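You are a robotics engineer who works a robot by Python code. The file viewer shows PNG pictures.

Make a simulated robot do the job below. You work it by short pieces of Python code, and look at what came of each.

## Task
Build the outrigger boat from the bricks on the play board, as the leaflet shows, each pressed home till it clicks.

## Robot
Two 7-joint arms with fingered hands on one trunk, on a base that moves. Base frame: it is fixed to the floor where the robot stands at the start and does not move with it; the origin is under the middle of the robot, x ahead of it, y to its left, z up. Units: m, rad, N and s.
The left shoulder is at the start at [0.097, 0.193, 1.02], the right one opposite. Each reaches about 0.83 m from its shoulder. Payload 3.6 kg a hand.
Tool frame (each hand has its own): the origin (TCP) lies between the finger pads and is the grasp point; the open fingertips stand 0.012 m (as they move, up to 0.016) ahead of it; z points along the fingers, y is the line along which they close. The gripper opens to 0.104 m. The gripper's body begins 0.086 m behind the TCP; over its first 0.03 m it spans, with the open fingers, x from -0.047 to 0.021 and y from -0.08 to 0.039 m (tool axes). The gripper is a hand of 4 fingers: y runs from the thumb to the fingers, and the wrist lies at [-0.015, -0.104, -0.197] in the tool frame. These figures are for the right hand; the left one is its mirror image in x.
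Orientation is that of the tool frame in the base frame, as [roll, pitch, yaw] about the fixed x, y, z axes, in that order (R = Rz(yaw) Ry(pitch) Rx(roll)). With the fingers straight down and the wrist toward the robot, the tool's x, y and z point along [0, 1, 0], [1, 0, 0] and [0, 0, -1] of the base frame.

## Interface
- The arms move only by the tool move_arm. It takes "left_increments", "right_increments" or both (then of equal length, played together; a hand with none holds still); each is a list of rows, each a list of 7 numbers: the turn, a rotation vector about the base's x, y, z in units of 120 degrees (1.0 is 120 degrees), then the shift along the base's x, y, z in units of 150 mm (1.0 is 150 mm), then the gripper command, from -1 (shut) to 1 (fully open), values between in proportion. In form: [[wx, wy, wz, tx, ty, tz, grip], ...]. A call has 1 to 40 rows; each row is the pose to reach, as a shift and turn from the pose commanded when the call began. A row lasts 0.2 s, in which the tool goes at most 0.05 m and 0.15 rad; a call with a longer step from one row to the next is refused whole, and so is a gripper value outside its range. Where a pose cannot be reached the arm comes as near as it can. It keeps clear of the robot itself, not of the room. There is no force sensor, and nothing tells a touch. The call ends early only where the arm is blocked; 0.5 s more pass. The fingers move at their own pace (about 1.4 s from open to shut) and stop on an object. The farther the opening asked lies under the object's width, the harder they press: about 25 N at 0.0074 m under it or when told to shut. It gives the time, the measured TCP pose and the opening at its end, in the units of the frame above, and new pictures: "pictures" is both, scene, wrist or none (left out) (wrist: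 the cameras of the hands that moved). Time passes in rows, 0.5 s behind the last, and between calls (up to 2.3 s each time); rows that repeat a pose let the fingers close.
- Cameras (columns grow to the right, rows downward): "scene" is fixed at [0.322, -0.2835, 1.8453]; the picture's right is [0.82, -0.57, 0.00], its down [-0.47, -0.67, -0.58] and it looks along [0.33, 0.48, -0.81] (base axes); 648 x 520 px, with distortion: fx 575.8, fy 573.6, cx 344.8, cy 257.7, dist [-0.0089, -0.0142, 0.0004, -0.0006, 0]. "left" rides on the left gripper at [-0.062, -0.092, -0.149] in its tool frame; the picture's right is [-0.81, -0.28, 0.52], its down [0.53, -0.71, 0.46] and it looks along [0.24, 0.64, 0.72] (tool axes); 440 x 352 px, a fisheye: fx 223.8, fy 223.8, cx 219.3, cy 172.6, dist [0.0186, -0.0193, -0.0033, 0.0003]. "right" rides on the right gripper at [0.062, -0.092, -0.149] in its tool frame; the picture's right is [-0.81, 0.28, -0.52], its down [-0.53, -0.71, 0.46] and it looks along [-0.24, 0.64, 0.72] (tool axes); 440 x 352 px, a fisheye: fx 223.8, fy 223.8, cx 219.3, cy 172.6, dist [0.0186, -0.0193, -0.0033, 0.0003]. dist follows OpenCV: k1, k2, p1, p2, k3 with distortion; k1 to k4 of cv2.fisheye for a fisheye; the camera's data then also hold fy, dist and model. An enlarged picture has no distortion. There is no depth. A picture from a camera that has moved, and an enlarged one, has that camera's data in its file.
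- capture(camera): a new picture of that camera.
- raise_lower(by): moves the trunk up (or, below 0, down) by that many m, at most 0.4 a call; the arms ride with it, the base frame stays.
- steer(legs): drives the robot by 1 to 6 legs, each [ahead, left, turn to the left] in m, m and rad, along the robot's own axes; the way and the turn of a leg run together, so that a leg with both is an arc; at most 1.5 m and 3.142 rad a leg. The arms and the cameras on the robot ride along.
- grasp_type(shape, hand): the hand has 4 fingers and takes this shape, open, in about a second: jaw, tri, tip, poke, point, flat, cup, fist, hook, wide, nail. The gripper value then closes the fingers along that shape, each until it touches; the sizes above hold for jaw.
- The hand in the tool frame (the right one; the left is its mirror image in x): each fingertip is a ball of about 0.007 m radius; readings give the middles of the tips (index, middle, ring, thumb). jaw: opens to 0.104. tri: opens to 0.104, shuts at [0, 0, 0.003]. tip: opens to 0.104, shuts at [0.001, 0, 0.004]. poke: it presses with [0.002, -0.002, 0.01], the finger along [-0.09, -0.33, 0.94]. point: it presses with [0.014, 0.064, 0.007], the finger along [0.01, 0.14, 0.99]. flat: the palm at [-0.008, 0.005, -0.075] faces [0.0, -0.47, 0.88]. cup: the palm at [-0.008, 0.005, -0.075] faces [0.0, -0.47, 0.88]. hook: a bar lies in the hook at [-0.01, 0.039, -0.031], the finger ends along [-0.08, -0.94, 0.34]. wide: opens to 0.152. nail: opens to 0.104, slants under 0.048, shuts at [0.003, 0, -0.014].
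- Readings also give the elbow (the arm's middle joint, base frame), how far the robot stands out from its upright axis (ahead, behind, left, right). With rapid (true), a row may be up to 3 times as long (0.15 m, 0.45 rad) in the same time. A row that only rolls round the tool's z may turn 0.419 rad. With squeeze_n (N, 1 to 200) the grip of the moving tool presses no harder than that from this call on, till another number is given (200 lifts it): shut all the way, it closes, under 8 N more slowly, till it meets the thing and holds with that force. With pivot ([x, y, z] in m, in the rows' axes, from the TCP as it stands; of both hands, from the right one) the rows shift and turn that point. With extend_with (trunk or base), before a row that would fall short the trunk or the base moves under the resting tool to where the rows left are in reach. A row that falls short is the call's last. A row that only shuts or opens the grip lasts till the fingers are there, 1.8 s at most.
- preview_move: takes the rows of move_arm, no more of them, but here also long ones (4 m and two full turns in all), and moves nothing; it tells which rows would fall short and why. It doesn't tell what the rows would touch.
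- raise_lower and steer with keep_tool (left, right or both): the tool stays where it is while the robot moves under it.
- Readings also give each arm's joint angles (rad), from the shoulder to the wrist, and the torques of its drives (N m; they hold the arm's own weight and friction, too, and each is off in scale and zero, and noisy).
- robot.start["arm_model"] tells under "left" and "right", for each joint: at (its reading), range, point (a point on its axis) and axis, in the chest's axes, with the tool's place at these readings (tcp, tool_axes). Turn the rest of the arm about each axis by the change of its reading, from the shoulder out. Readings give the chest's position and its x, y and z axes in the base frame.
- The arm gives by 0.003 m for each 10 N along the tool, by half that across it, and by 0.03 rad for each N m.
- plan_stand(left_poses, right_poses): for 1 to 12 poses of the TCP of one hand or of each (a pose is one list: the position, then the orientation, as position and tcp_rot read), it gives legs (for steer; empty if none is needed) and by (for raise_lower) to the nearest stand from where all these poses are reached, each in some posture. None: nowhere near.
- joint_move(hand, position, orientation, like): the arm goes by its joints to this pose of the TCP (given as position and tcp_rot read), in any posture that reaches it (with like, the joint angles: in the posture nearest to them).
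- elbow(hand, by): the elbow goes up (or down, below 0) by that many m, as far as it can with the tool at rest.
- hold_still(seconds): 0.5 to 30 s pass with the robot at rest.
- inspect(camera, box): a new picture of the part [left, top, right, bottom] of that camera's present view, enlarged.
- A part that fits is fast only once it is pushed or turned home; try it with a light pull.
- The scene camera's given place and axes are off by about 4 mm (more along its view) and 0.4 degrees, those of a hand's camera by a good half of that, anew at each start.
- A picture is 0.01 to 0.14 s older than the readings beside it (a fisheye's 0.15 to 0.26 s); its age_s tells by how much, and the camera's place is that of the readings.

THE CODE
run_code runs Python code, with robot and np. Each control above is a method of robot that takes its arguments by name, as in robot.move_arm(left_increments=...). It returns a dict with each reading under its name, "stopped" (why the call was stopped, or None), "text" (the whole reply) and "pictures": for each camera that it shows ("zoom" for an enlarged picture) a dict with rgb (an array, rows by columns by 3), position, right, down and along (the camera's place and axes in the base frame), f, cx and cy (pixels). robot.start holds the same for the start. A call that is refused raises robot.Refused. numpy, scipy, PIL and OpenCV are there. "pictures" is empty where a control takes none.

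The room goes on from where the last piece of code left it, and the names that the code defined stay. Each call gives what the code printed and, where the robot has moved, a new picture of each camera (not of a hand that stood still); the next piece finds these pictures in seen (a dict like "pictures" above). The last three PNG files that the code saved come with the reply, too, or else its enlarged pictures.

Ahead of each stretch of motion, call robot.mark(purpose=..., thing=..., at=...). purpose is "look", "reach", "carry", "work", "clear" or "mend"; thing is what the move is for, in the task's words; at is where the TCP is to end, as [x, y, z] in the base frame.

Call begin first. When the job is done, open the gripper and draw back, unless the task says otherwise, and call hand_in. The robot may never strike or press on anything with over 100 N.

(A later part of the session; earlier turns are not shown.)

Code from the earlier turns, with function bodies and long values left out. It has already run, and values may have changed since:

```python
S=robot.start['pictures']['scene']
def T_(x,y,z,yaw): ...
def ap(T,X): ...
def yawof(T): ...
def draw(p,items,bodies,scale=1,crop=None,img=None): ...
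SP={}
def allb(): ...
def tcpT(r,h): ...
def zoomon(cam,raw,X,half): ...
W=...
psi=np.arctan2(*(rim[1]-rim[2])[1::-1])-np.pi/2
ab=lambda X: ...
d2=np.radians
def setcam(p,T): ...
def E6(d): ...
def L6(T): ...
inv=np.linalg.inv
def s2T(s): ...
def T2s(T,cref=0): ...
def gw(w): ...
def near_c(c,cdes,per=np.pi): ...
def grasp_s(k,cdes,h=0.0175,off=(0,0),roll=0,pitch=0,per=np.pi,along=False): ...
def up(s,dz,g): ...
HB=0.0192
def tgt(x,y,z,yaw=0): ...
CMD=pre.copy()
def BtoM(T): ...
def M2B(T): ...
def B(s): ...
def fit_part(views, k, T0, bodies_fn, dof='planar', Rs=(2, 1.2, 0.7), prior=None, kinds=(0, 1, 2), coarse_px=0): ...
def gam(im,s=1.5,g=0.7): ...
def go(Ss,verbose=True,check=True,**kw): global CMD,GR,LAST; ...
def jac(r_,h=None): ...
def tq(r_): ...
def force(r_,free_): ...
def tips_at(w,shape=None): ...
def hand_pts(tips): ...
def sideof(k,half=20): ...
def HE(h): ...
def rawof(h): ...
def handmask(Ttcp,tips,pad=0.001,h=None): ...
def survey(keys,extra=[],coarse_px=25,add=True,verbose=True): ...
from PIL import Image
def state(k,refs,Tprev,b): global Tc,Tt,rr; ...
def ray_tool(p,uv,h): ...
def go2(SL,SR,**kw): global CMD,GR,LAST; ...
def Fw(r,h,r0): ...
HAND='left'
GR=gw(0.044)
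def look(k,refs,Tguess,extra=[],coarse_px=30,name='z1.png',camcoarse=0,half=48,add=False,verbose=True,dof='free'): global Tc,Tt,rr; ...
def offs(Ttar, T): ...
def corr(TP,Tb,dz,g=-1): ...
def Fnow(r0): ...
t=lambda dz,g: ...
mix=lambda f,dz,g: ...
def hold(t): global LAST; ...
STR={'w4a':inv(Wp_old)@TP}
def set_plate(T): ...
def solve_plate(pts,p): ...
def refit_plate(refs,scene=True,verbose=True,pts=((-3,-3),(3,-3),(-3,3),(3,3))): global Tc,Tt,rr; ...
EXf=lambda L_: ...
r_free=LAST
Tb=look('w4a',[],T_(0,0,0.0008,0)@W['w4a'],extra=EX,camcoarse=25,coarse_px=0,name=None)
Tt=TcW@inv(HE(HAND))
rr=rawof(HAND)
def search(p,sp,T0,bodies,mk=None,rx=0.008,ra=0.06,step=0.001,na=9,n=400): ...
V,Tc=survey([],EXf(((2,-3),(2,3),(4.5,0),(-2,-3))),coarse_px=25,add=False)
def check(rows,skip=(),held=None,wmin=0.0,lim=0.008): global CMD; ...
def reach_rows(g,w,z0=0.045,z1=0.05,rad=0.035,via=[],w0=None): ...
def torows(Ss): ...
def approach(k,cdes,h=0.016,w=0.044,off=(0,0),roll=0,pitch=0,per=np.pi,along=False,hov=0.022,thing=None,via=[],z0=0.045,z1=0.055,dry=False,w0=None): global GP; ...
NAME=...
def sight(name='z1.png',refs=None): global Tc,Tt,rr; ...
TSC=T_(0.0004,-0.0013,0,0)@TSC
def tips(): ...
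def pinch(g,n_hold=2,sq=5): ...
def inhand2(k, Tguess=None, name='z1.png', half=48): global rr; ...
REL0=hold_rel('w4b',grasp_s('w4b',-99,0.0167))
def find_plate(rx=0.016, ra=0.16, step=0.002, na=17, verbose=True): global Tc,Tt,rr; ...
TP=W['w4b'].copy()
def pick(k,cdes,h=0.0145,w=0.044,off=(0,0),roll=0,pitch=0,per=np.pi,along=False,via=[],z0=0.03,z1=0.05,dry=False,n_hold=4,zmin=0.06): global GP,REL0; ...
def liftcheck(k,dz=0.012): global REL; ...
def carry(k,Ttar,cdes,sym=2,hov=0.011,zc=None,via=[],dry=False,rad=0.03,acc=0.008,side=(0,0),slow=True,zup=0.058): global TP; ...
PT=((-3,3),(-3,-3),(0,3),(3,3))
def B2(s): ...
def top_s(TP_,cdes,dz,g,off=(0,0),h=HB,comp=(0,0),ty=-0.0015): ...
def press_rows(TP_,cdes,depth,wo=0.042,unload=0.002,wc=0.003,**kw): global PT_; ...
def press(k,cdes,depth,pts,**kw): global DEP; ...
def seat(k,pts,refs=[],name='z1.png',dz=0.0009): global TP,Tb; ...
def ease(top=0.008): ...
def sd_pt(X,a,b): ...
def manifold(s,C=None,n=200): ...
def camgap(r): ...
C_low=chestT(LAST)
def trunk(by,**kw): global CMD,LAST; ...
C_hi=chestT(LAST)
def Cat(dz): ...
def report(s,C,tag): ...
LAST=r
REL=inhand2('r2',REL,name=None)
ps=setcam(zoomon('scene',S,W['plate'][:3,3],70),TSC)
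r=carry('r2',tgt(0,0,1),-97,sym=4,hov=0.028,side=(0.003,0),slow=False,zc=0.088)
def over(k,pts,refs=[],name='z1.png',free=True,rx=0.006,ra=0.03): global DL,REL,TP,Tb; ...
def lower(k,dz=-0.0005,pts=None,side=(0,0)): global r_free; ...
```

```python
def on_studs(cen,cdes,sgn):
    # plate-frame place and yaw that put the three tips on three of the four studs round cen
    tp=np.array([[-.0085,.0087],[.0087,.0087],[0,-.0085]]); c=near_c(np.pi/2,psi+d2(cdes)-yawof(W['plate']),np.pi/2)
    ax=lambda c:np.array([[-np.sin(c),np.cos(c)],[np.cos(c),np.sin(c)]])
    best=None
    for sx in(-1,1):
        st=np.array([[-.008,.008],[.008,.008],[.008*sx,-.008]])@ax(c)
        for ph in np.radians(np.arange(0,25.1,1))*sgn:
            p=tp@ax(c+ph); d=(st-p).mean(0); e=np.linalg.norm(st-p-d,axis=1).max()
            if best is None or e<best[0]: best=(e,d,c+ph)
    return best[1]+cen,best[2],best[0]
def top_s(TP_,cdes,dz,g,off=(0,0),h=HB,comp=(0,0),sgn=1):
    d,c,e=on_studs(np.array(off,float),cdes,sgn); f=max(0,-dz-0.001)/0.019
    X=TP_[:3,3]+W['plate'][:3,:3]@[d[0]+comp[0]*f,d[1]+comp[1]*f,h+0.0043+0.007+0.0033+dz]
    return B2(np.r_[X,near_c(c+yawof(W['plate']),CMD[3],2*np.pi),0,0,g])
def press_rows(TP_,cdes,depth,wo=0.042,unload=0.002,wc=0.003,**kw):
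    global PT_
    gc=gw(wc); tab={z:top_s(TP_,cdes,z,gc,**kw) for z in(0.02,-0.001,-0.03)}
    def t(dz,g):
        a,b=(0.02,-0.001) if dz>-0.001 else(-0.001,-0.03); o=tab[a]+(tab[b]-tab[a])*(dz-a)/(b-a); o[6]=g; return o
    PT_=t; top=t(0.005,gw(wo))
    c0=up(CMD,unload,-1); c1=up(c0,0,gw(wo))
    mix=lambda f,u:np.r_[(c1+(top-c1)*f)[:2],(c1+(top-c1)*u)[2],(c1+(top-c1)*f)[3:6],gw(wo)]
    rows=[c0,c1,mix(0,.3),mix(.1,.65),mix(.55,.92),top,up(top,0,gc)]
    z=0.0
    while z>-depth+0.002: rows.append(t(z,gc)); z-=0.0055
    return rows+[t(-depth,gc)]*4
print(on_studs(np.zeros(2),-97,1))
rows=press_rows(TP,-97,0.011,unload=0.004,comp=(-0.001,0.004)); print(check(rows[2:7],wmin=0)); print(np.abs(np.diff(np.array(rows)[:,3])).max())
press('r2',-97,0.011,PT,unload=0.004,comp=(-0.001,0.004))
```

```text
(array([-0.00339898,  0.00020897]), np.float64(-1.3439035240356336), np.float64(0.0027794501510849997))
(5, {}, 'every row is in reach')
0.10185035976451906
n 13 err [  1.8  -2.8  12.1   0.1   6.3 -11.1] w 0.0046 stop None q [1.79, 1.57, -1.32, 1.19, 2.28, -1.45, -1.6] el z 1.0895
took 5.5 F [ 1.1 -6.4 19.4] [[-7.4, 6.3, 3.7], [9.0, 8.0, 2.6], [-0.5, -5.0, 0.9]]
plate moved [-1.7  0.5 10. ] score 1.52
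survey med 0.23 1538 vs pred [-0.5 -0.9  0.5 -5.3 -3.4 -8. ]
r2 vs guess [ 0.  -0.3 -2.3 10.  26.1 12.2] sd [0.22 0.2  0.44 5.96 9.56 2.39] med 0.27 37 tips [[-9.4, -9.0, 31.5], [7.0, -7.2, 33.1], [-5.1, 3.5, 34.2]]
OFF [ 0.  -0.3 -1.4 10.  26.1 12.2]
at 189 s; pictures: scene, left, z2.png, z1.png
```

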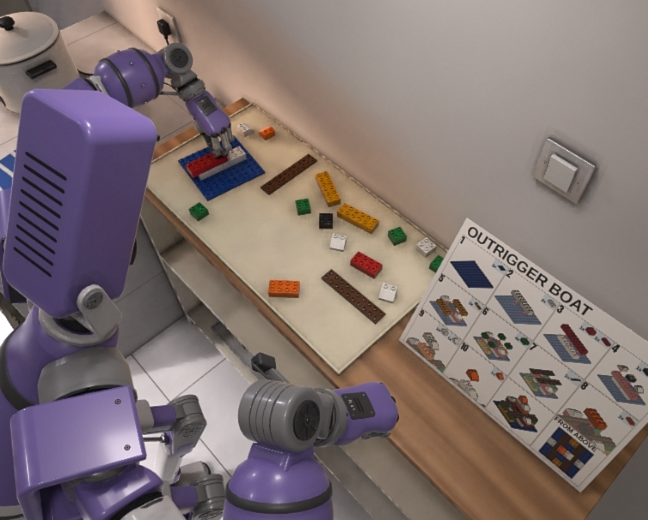

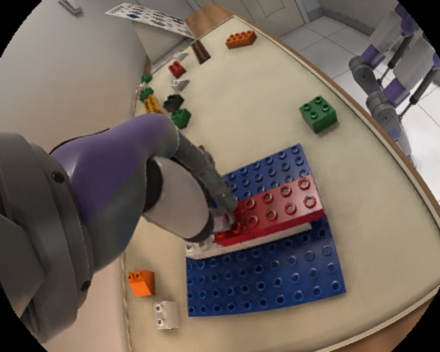

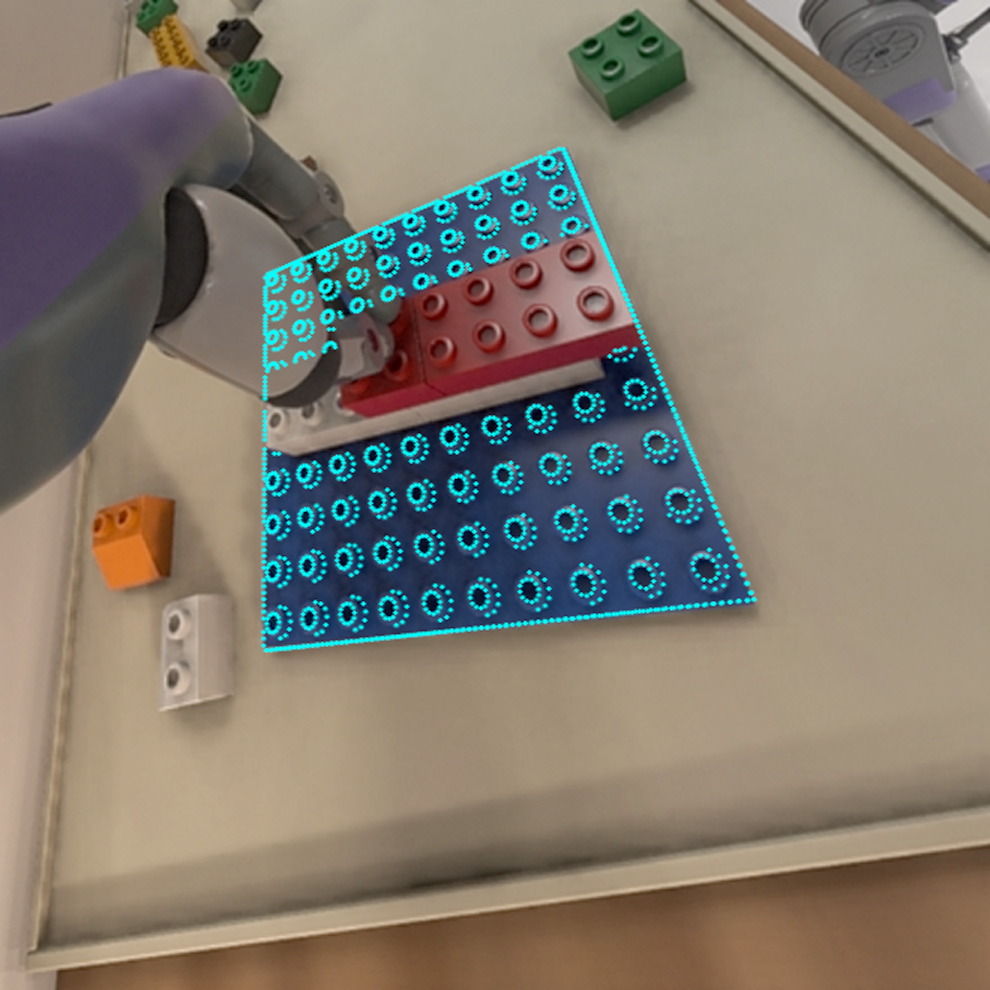

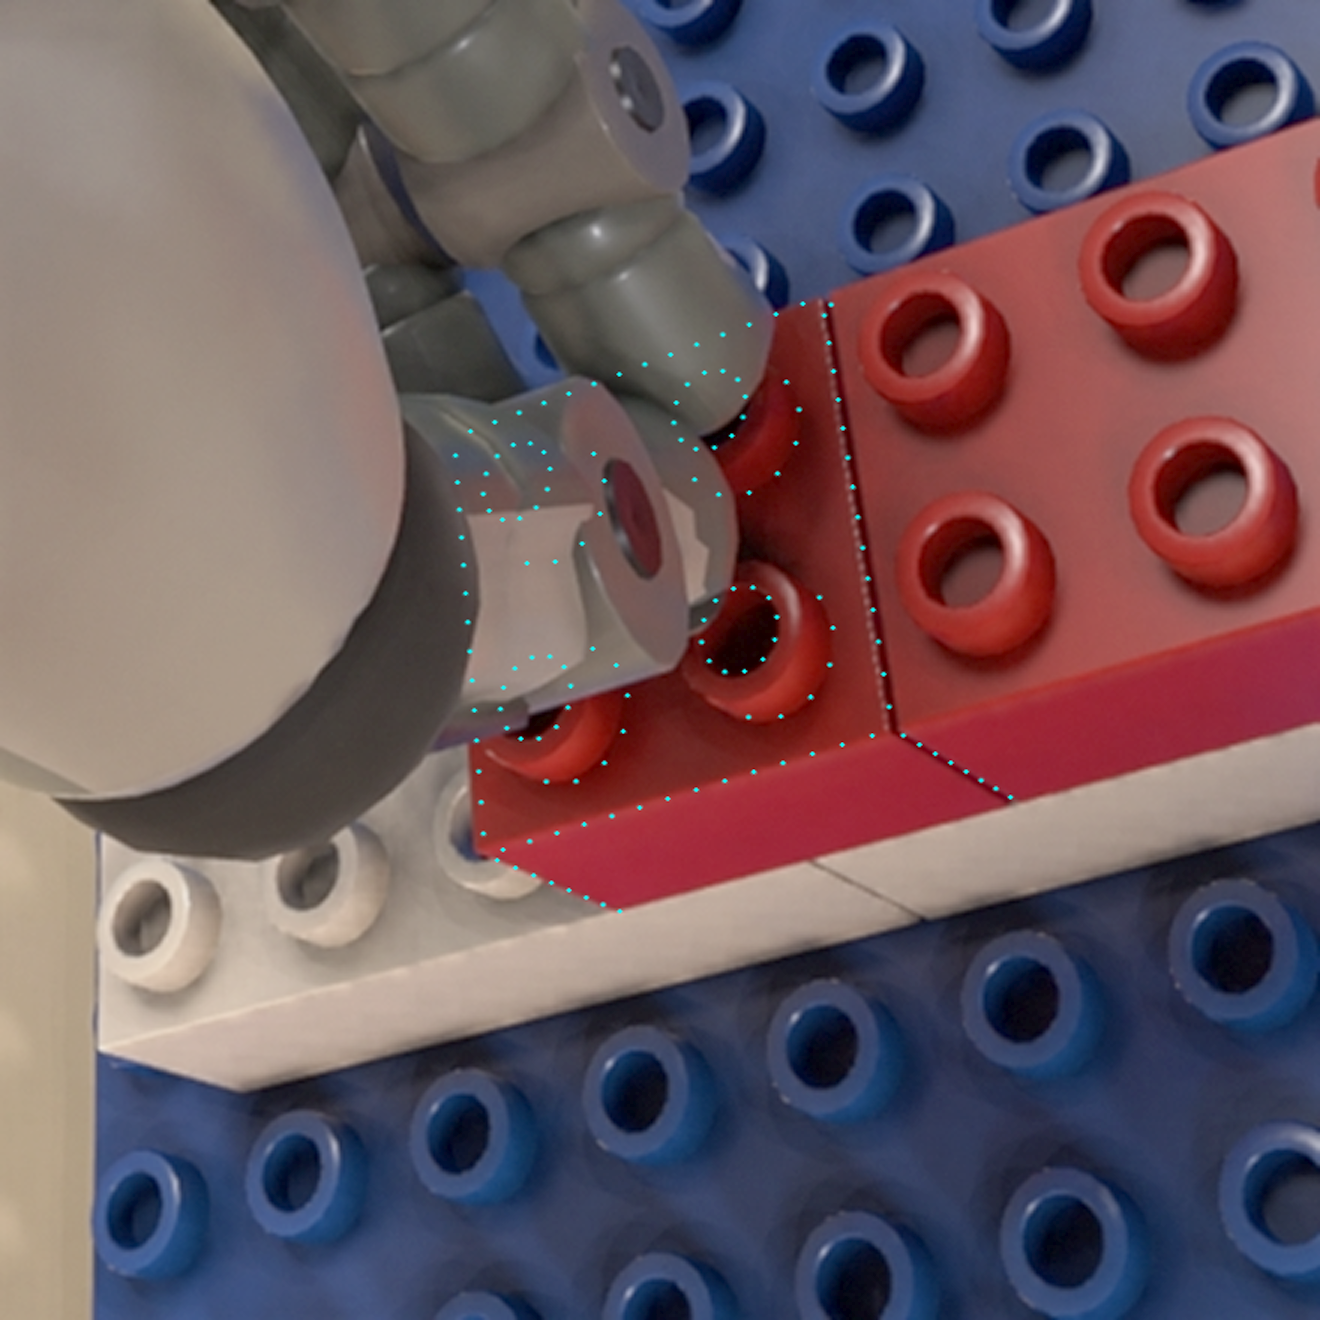

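```python
def seatfit(k,pts,name='z1.png',verbose=True):
    global Tc,Tt,rr
    V,Tc=survey([],EXf(pts),coarse_px=25,add=False,verbose=verbose); Tt=Tc@inv(HE(HAND)); mk=handmask(Tt,LAST[HAND+'_fingertips'],0.002); rr=rawof(HAND)
    n=SP[k][0]; xs=[0] if n<=4 else np.linspace(-1,1,2 if n<=6 else 4)*(n*.008-.024)
    vs=[(setcam(zoomon(HAND,rr,ap(W[k],[x,0,.012]),45),Tc),mk) for x in xs]
    bf=lambda T:[(SP[j],T_(0,0,-0.001,0)@W[j]) for j in W if j!=k]+[(SP[k],T)]
    best=None
    for dz in(0.0002,0.0017,0.003):
        T0=T_(0,0,dz,0)@W[k]; T,sd,r_=fit_part(vs,k,T0,bf,Rs=(1.5,1,.7),prior=[.00015,.00015,.003,.015,.015,.003]); q=(abs(r_)<0.5).sum()
        if best is None or q>best[0]: best=(q,T,r_,sd)
    q,T,r_,sd=best; o=offs(W[k],T); print(k,'SEAT',o.round(1),'sd z %.2f'%(sd[2]*1e3),q,len(r_),'tips',(ap(inv(T)@Tt,np.array(LAST[HAND+'_fingertips']))*1e3).round(1)[[0,1,3]].tolist())
    if name: Image.fromarray(gam(np.hstack([draw(v[0],[(SP[k],T)],bf(T),2 if len(vs)==1 else 1) for v in vs]))).save(name)
    return o
def seat(k,pts,name='z1.png'):
    global TP
    rel=inv(W['plate'])@TP; W[k]=TP.copy(); STR[k]=rel
    find_plate(rx=0.007,ra=0.06,step=0.00175,na=7); TP=W[k].copy()
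    return seatfit(k,pts,name)
seatfit('r2',PT,name=None)
def ease(top=0.008):
    rows=[PT_(z,GR) for z in(-DEP*.75,-DEP*.45,-DEP*.15,top*.4,top*.85,top,top)]
    robot.mark(purpose='clear',thing=NAME[GP['k']],at=[float(v) for v in rows[-1][:3]])
    go(rows); print(tips()); find_plate(rx=0.008,ra=0.09,step=0.002,na=9); print('plate',ab(W['plate'][:3,3]),np.degrees(yawof(W['plate'])-psi).round(1))
ease()
seatfit('r2',PT)
```

```text
survey med 0.23 1538 vs pred [-0.5 -0.9  0.5 -5.2 -3.4 -7.9]
r2 SEAT [ 0.1 -0.   0.2  2.7 -4.9  0.6] sd z 0.27 43 50 tips [[-8.4, -9.7, 30.1], [8.0, -7.7, 31.2], [-4.2, 2.9, 32.7]]
n 7 err [ 0.7  0.  -0.3 -1.9  0.3  1.1] w 0.0025 stop None q [1.8, 1.58, -1.3, 1.2, 2.25, -1.48, -1.56] el z 1.0911
[[-8.6, 9.9, 4.1], [8.0, 9.1, 3.8], [0.2, -9.1, 2.6]]
plate moved [  1.    0.5 -10. ] score 1.53
plate [[0.7461 0.6115]] -8.3
survey med 0.23 1567 vs pred [ 0.3  0.2  1.1  0.4 -1.7  0.7]
r2 SEAT [ 0.2 -0.   0.2  0.9 -5.7  0.7] sd z 0.24 53 60 tips [[-9.0, -11.9, 36.8], [7.0, -7.4, 37.1], [-4.6, 8.6, 38.3]]
at 191 s; pictures: scene, left, z2.png, z1.png
```

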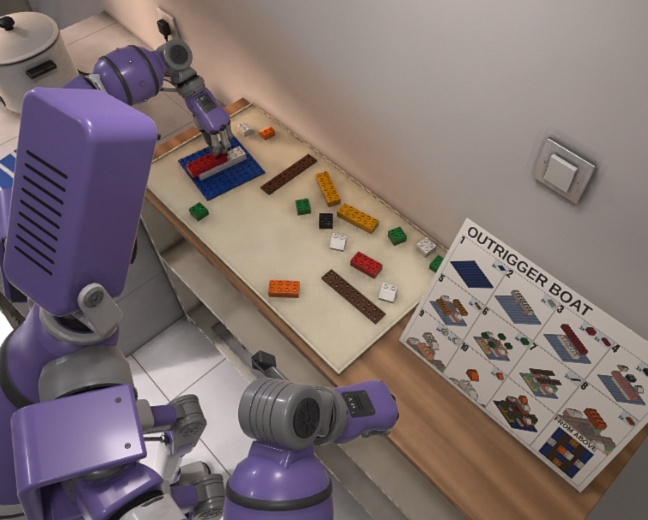

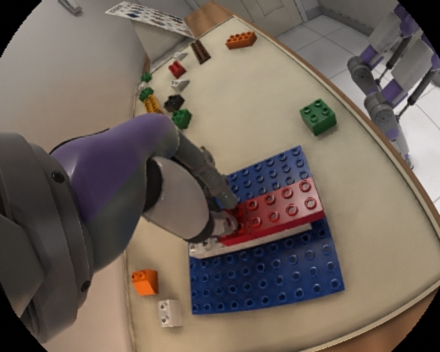

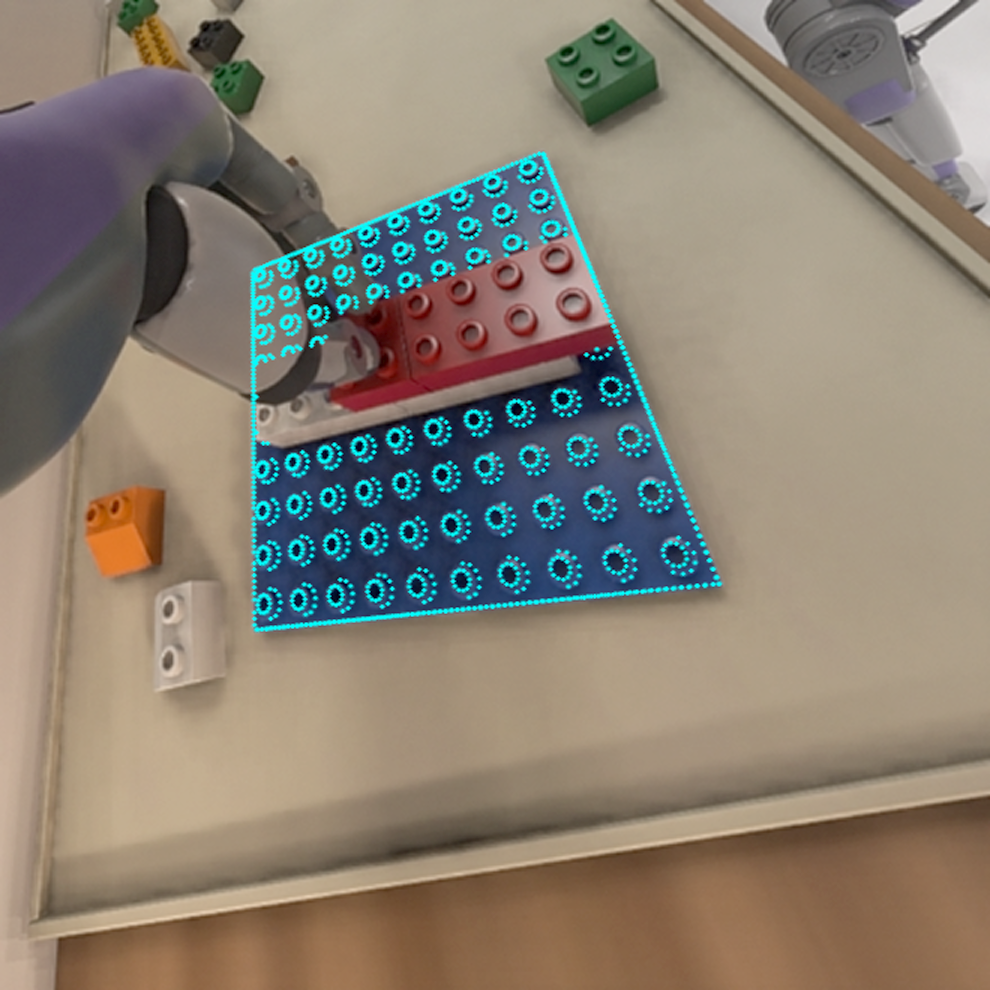

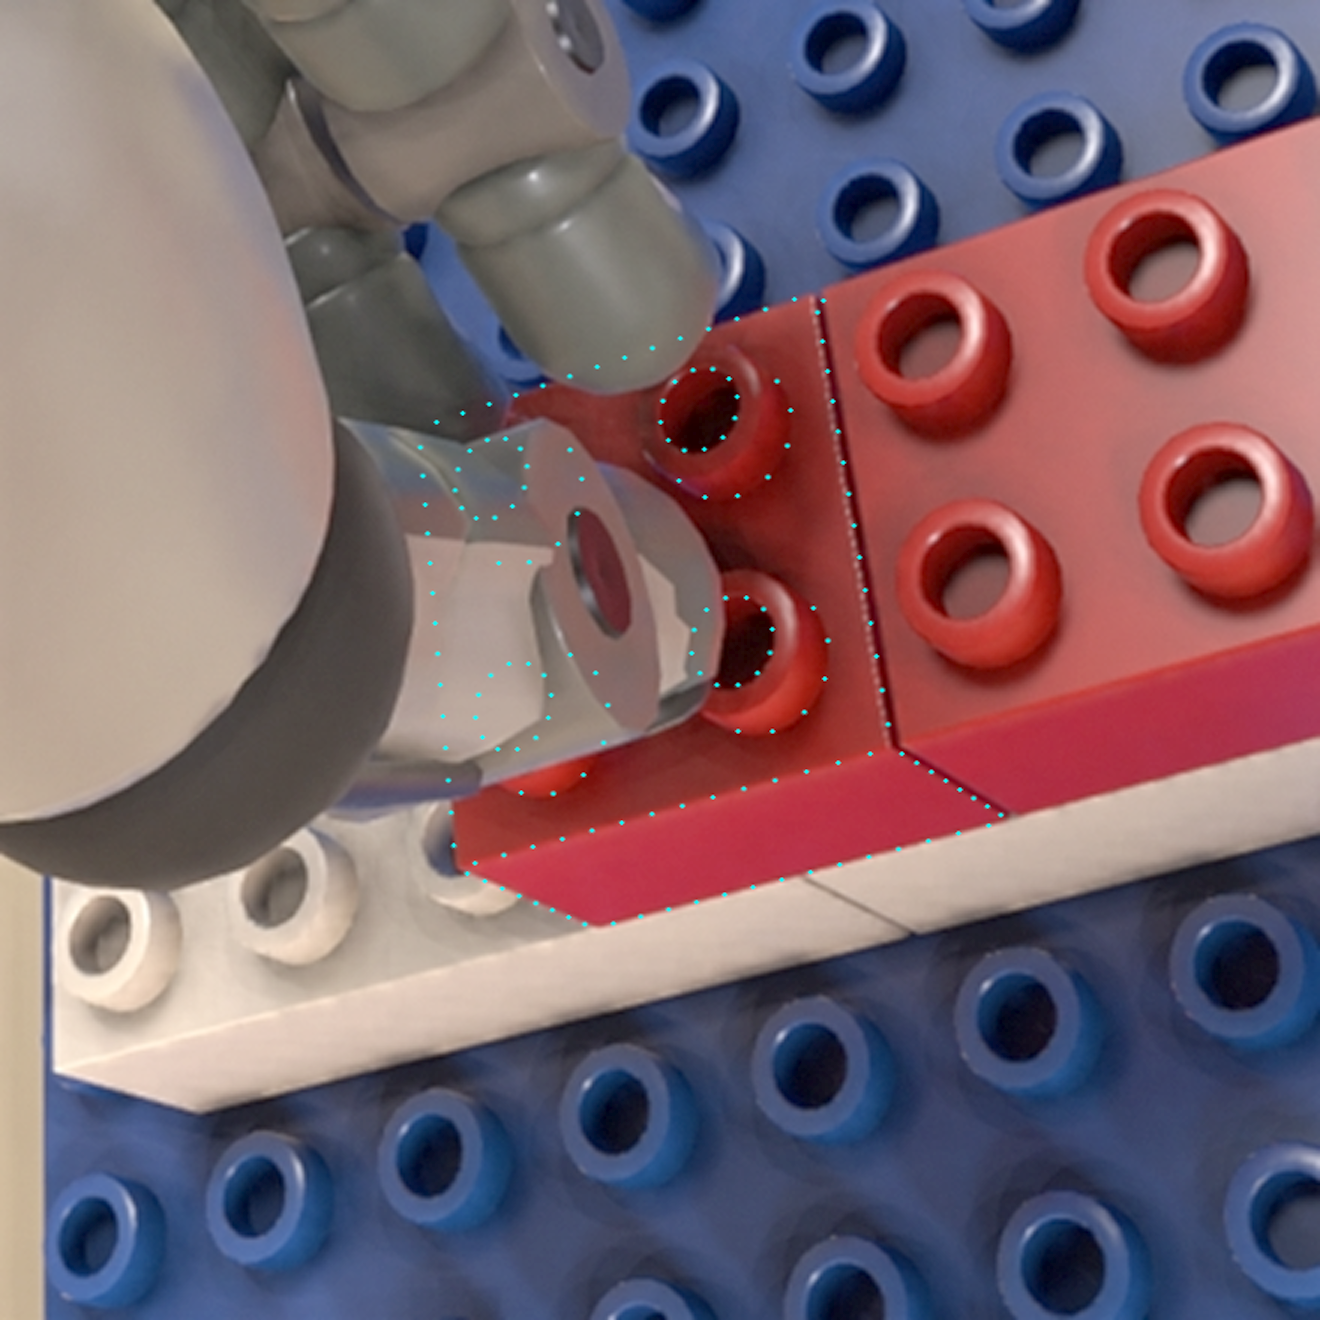

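```python
pick('r4b',12,dry=True,z0=0.015)
r=pick('r4b',12,z0=0.015)
REL=inhand2('r4b',REL0)
carry('r4b',tgt(3,0,1),83,hov=0.027,side=(0.003,0),zc=0.088,dry=True); None
```

```text
c 12 18 {} every row is in reach
c 12 18 {} every row is in reach
n 24 err [-1.9  0.8  1.5 -2.  -0.   0.8] w 0.0156 stop None q [1.83, 0.52, -1.37, 1.65, 0.65, -1.67, 1.6] el z 1.0101
took 6.1 tips [[-8.5, 16.9, 4.5], [9.2, 16.8, 5.5], [-1.0, -18.8, 3.7]]
r4b in hand vs guess [  1.4   0.6   2.2   4.3 -15.5  -8.7] med 0.29 96 128 tips [[-9.5, -17.6, 11.0], [8.1, -17.3, 9.7], [-2.3, 18.2, 11.5]] z 0.8
c 82 tilt [-16.  -4.] 20 {} every row is in reach
at 197 s; pictures: scene, left, z1.png
```

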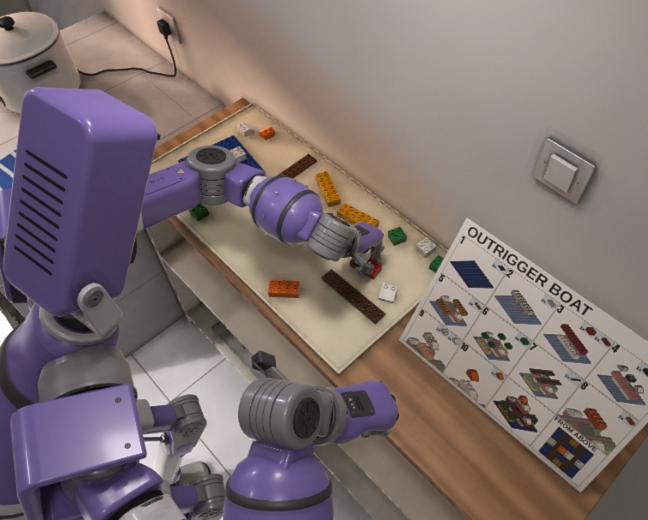

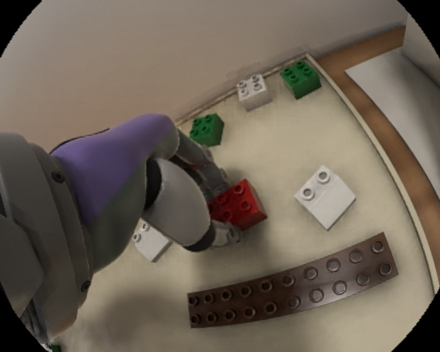

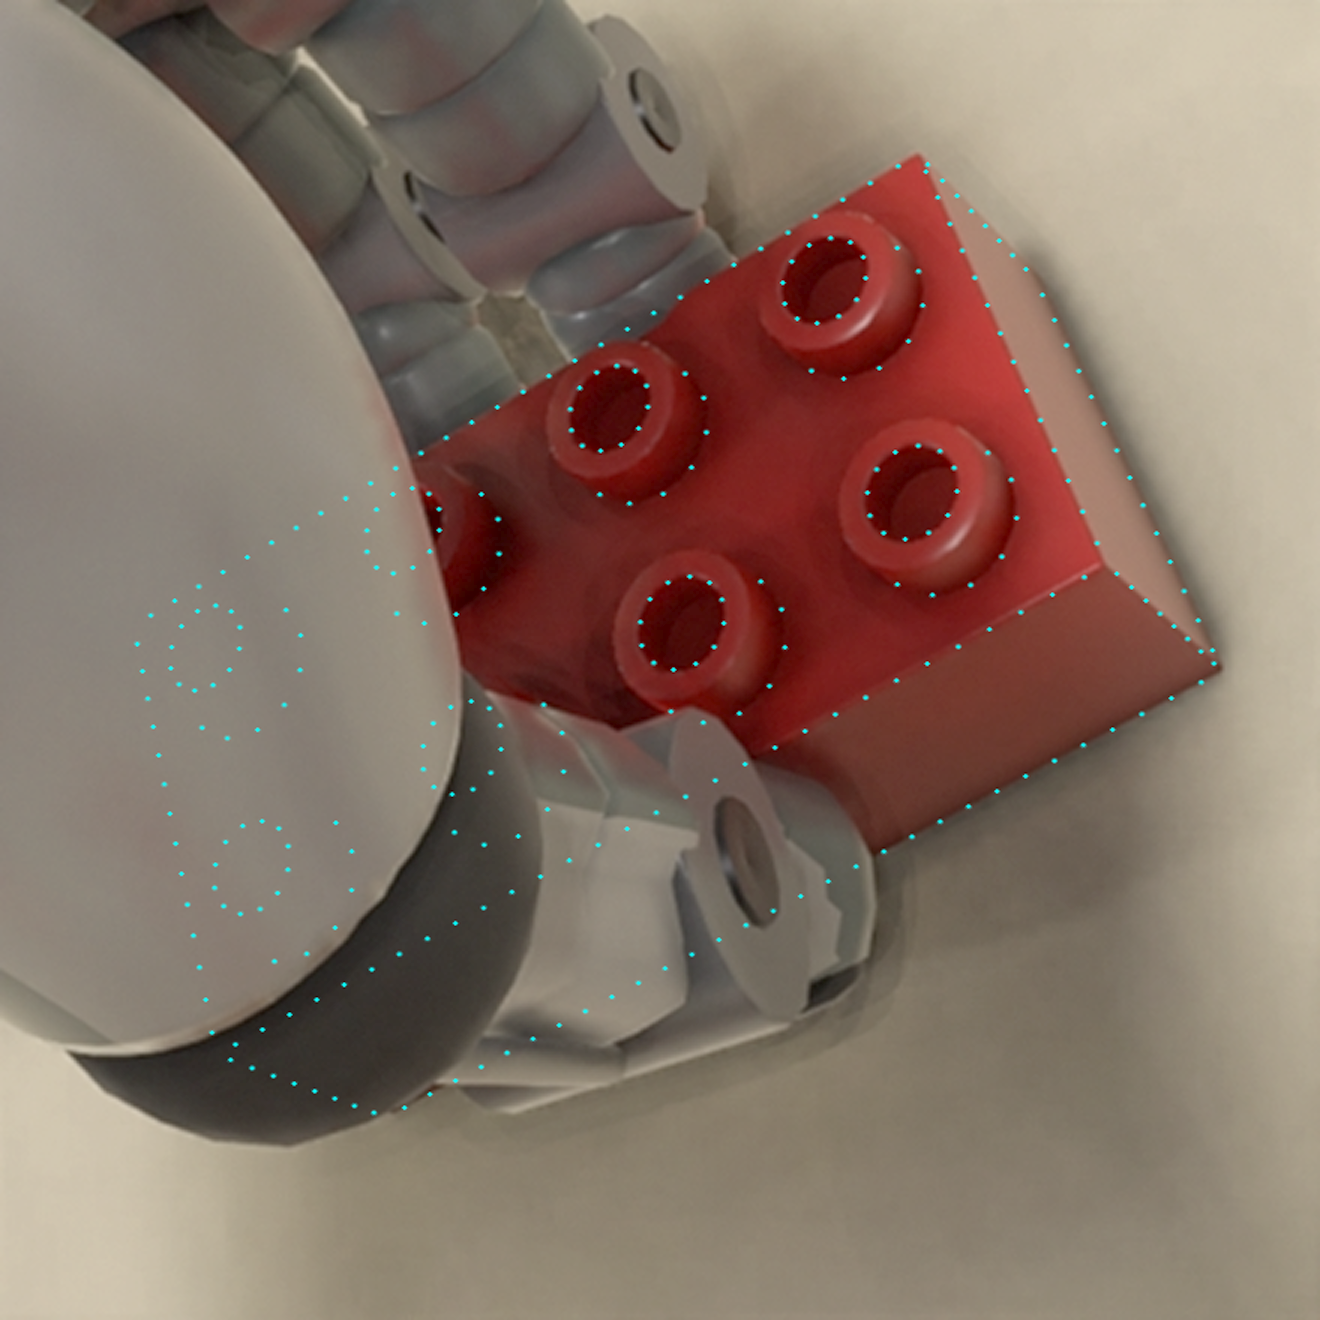

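```python
r=carry('r4b',tgt(3,0,1),83,hov=0.026,side=(0.003,0),zc=0.088); print('gap',camgap(LAST))
PT=((3,-3),(3,3),(0,-3),(-3,-3))
over('r4b',PT,rx=0.0075)
```

```text
c 82 tilt [-16.  -4.] 20 {} every row is in reach
n 22 err [ 0.3  0.9 -1.1 -2.9 -1.3 -1.3] w 0.0155 stop None q [1.7, 1.36, -1.11, 1.64, 0.88, -1.86, 1.96] el z 1.0692
gap 0.09179129361516343
plate moved [ 0.5 -1.5 -0. ] score 1.59
r4b in hand vs guess [-0.6  0.1 -0.1  1.9 16.7 -7.2] med 0.16 113 128 tips [[-9.0, -17.7, 11.0], [8.7, -17.3, 10.0], [-2.1, 18.2, 11.6]] z 50.5
survey med 0.19 1549 vs pred [-1.3 -0.4 -0.1 -0.8  2.6 -0.5]
r4b vs guess [-0.6  0.8  1.   0.9  4.  -1.4] sd [0.03 0.08 0.13 1.86 1.39 1.02] med 0.17 128 tips [[-9.0, -17.6, 10.9], [8.7, -17.3, 10.0], [-2.1, 18.2, 11.6]]
rel change [-0.  -0.   0.  -1.6 -0.4 -0.5] OFF [  3.9   1.6  25.8  -1.6 -22.  -11.4]
at 201 s; pictures: scene, left, z2.png, z1.png
```

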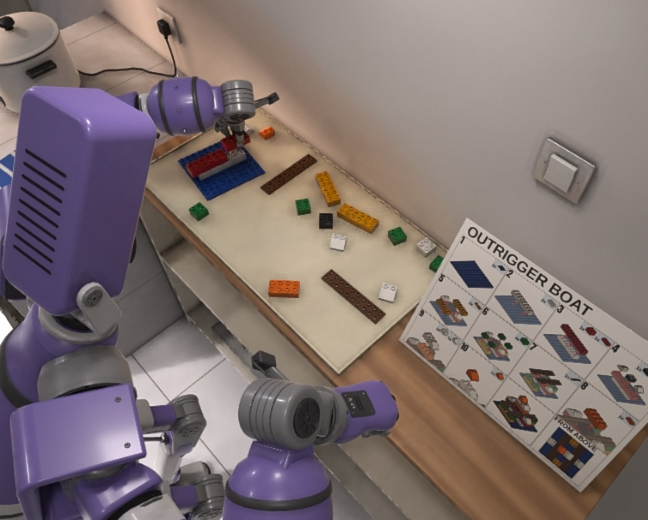

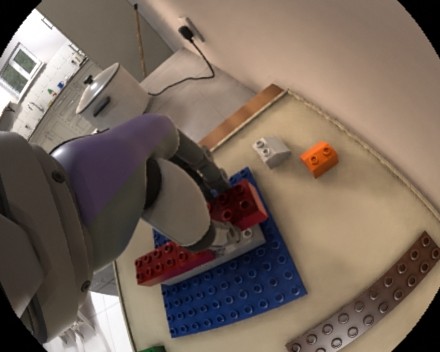

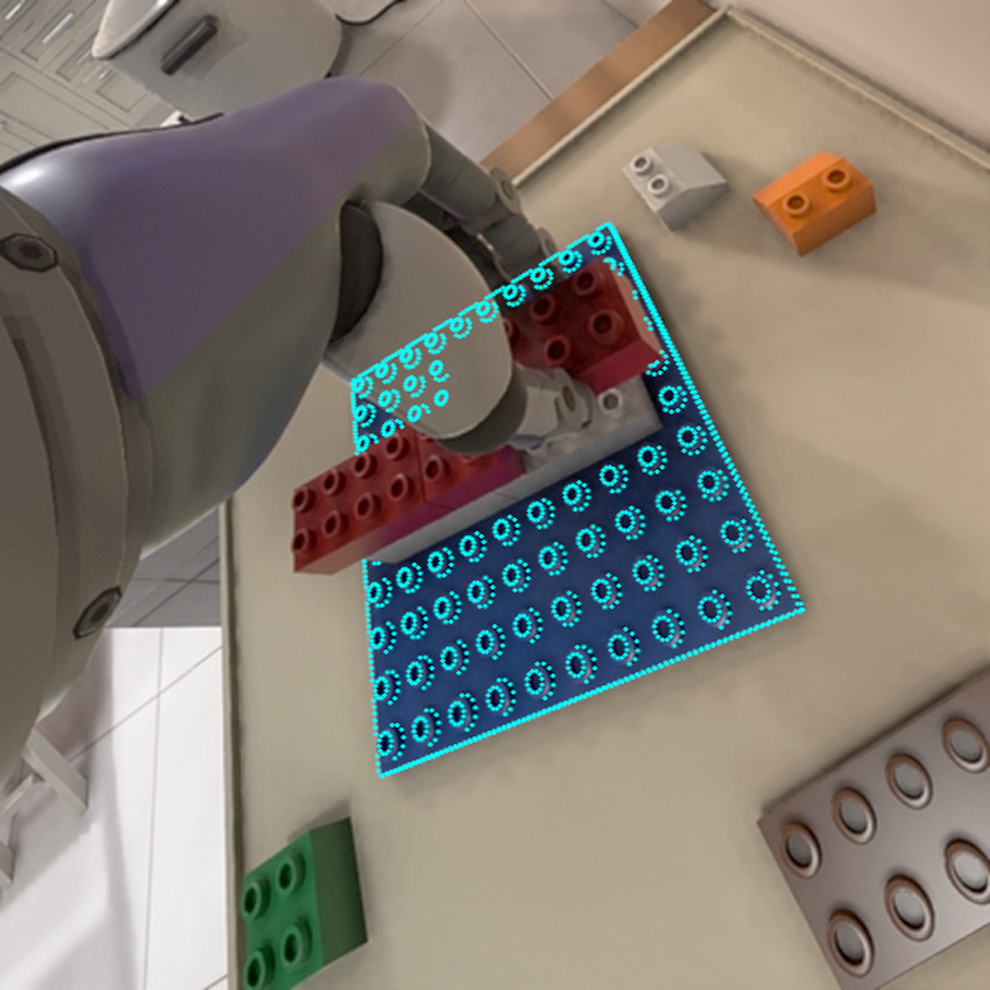

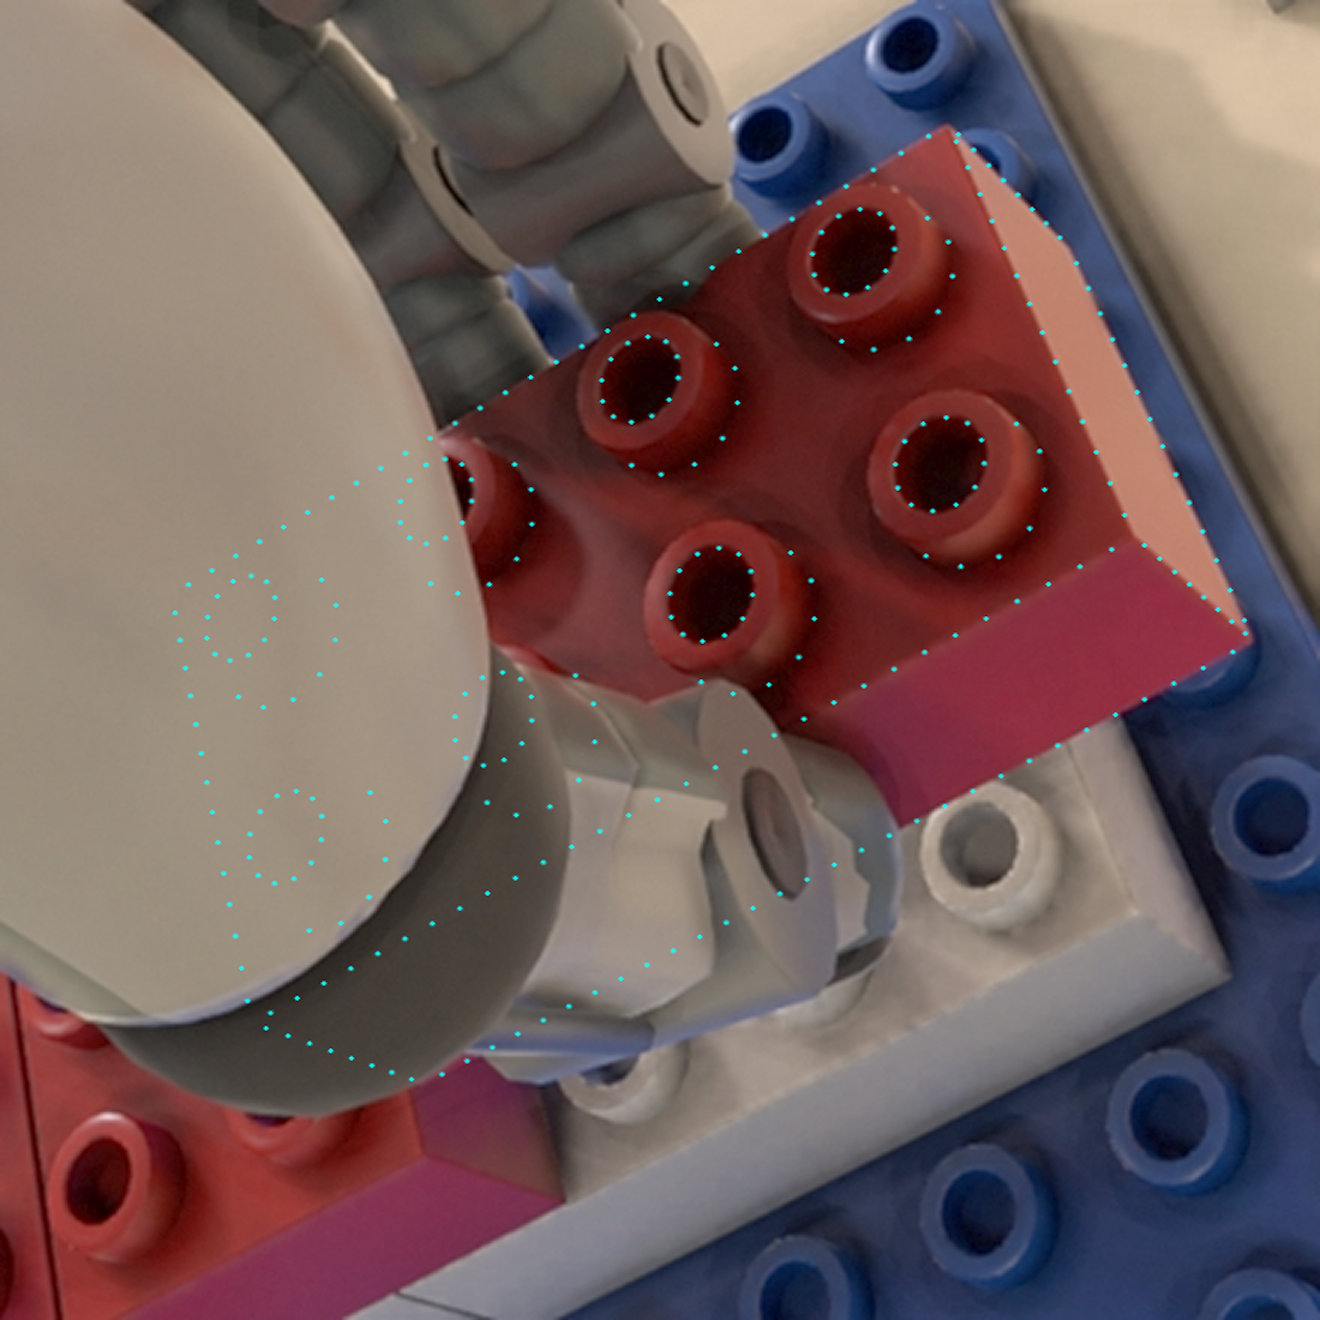

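```python
def entered():
    o=offs(TP,Tb); return abs(o[0])<0.8 and abs(o[1])<0.8 and o[2]<3.8 and abs(o[5])<15
lower('r4b',dz=-0.0015,pts=PT,side=(0.002,0))
Image.open('z1.png').save('z3.png')
if entered(): press('r4b',83,0.0145,PT,unload=0.003,sgn=-1)
```

```text
n 11 err [ 0.8  0.7  4.3 -1.3 -3.2 -3.4] w 0.0156 stop None q [1.65, 1.34, -1.12, 1.63, 0.87, -1.84, 1.99] el z 1.0591
F [0.1 0.5 7.2] [[-8.5, 16.9, 4.5], [9.2, 16.8, 5.5], [-1.0, -18.8, 3.7]]
survey med 0.25 1412 vs pred [ 0.8 -0.5  1.   0.4  0.3 -2.9]
r4b vs guess [-0.   0.5  0.2  9.9 -9.8 -5.3] sd [0.03 0.08 0.13 1.84 1.37 1.03] med 0.18 128 tips [[-9.0, -17.7, 10.2], [8.6, -17.3, 8.9], [-2.3, 18.1, 10.4]]
rel change [  0.2   0.1   1.    7.1 -12.5  -5.3] OFF [-0.   0.1  3.2 -5.2 12.4 -2.8]
n 14 err [  1.1   0.   15.    0.2 -11.6  -3.1] w 0.002 stop None q [1.62, 1.45, -1.1, 1.76, 0.88, -1.7, 1.81] el z 1.0737
took 5.9 F [-2.3 -3.5 30.7] [[-7.8, 6.8, 3.9], [9.7, 8.2, 3.6], [0.4, -6.6, 2.8]]
plate moved [-1.2  0.  -0. ] score 1.57
survey med 0.22 1419 vs pred [-0.6  0.5  0.8 -0.1  0.2 -2. ]
r4b SEAT [-0.3  0.3 -0.   4.2  7.8  0.4] sd z 0.10 110 148 tips [[-6.5, -3.6, 30.8], [10.2, -9.1, 30.8], [4.7, 7.5, 31.8]]
at 209 s; pictures: scene, left, z3.png, z2.png, z1.png
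```

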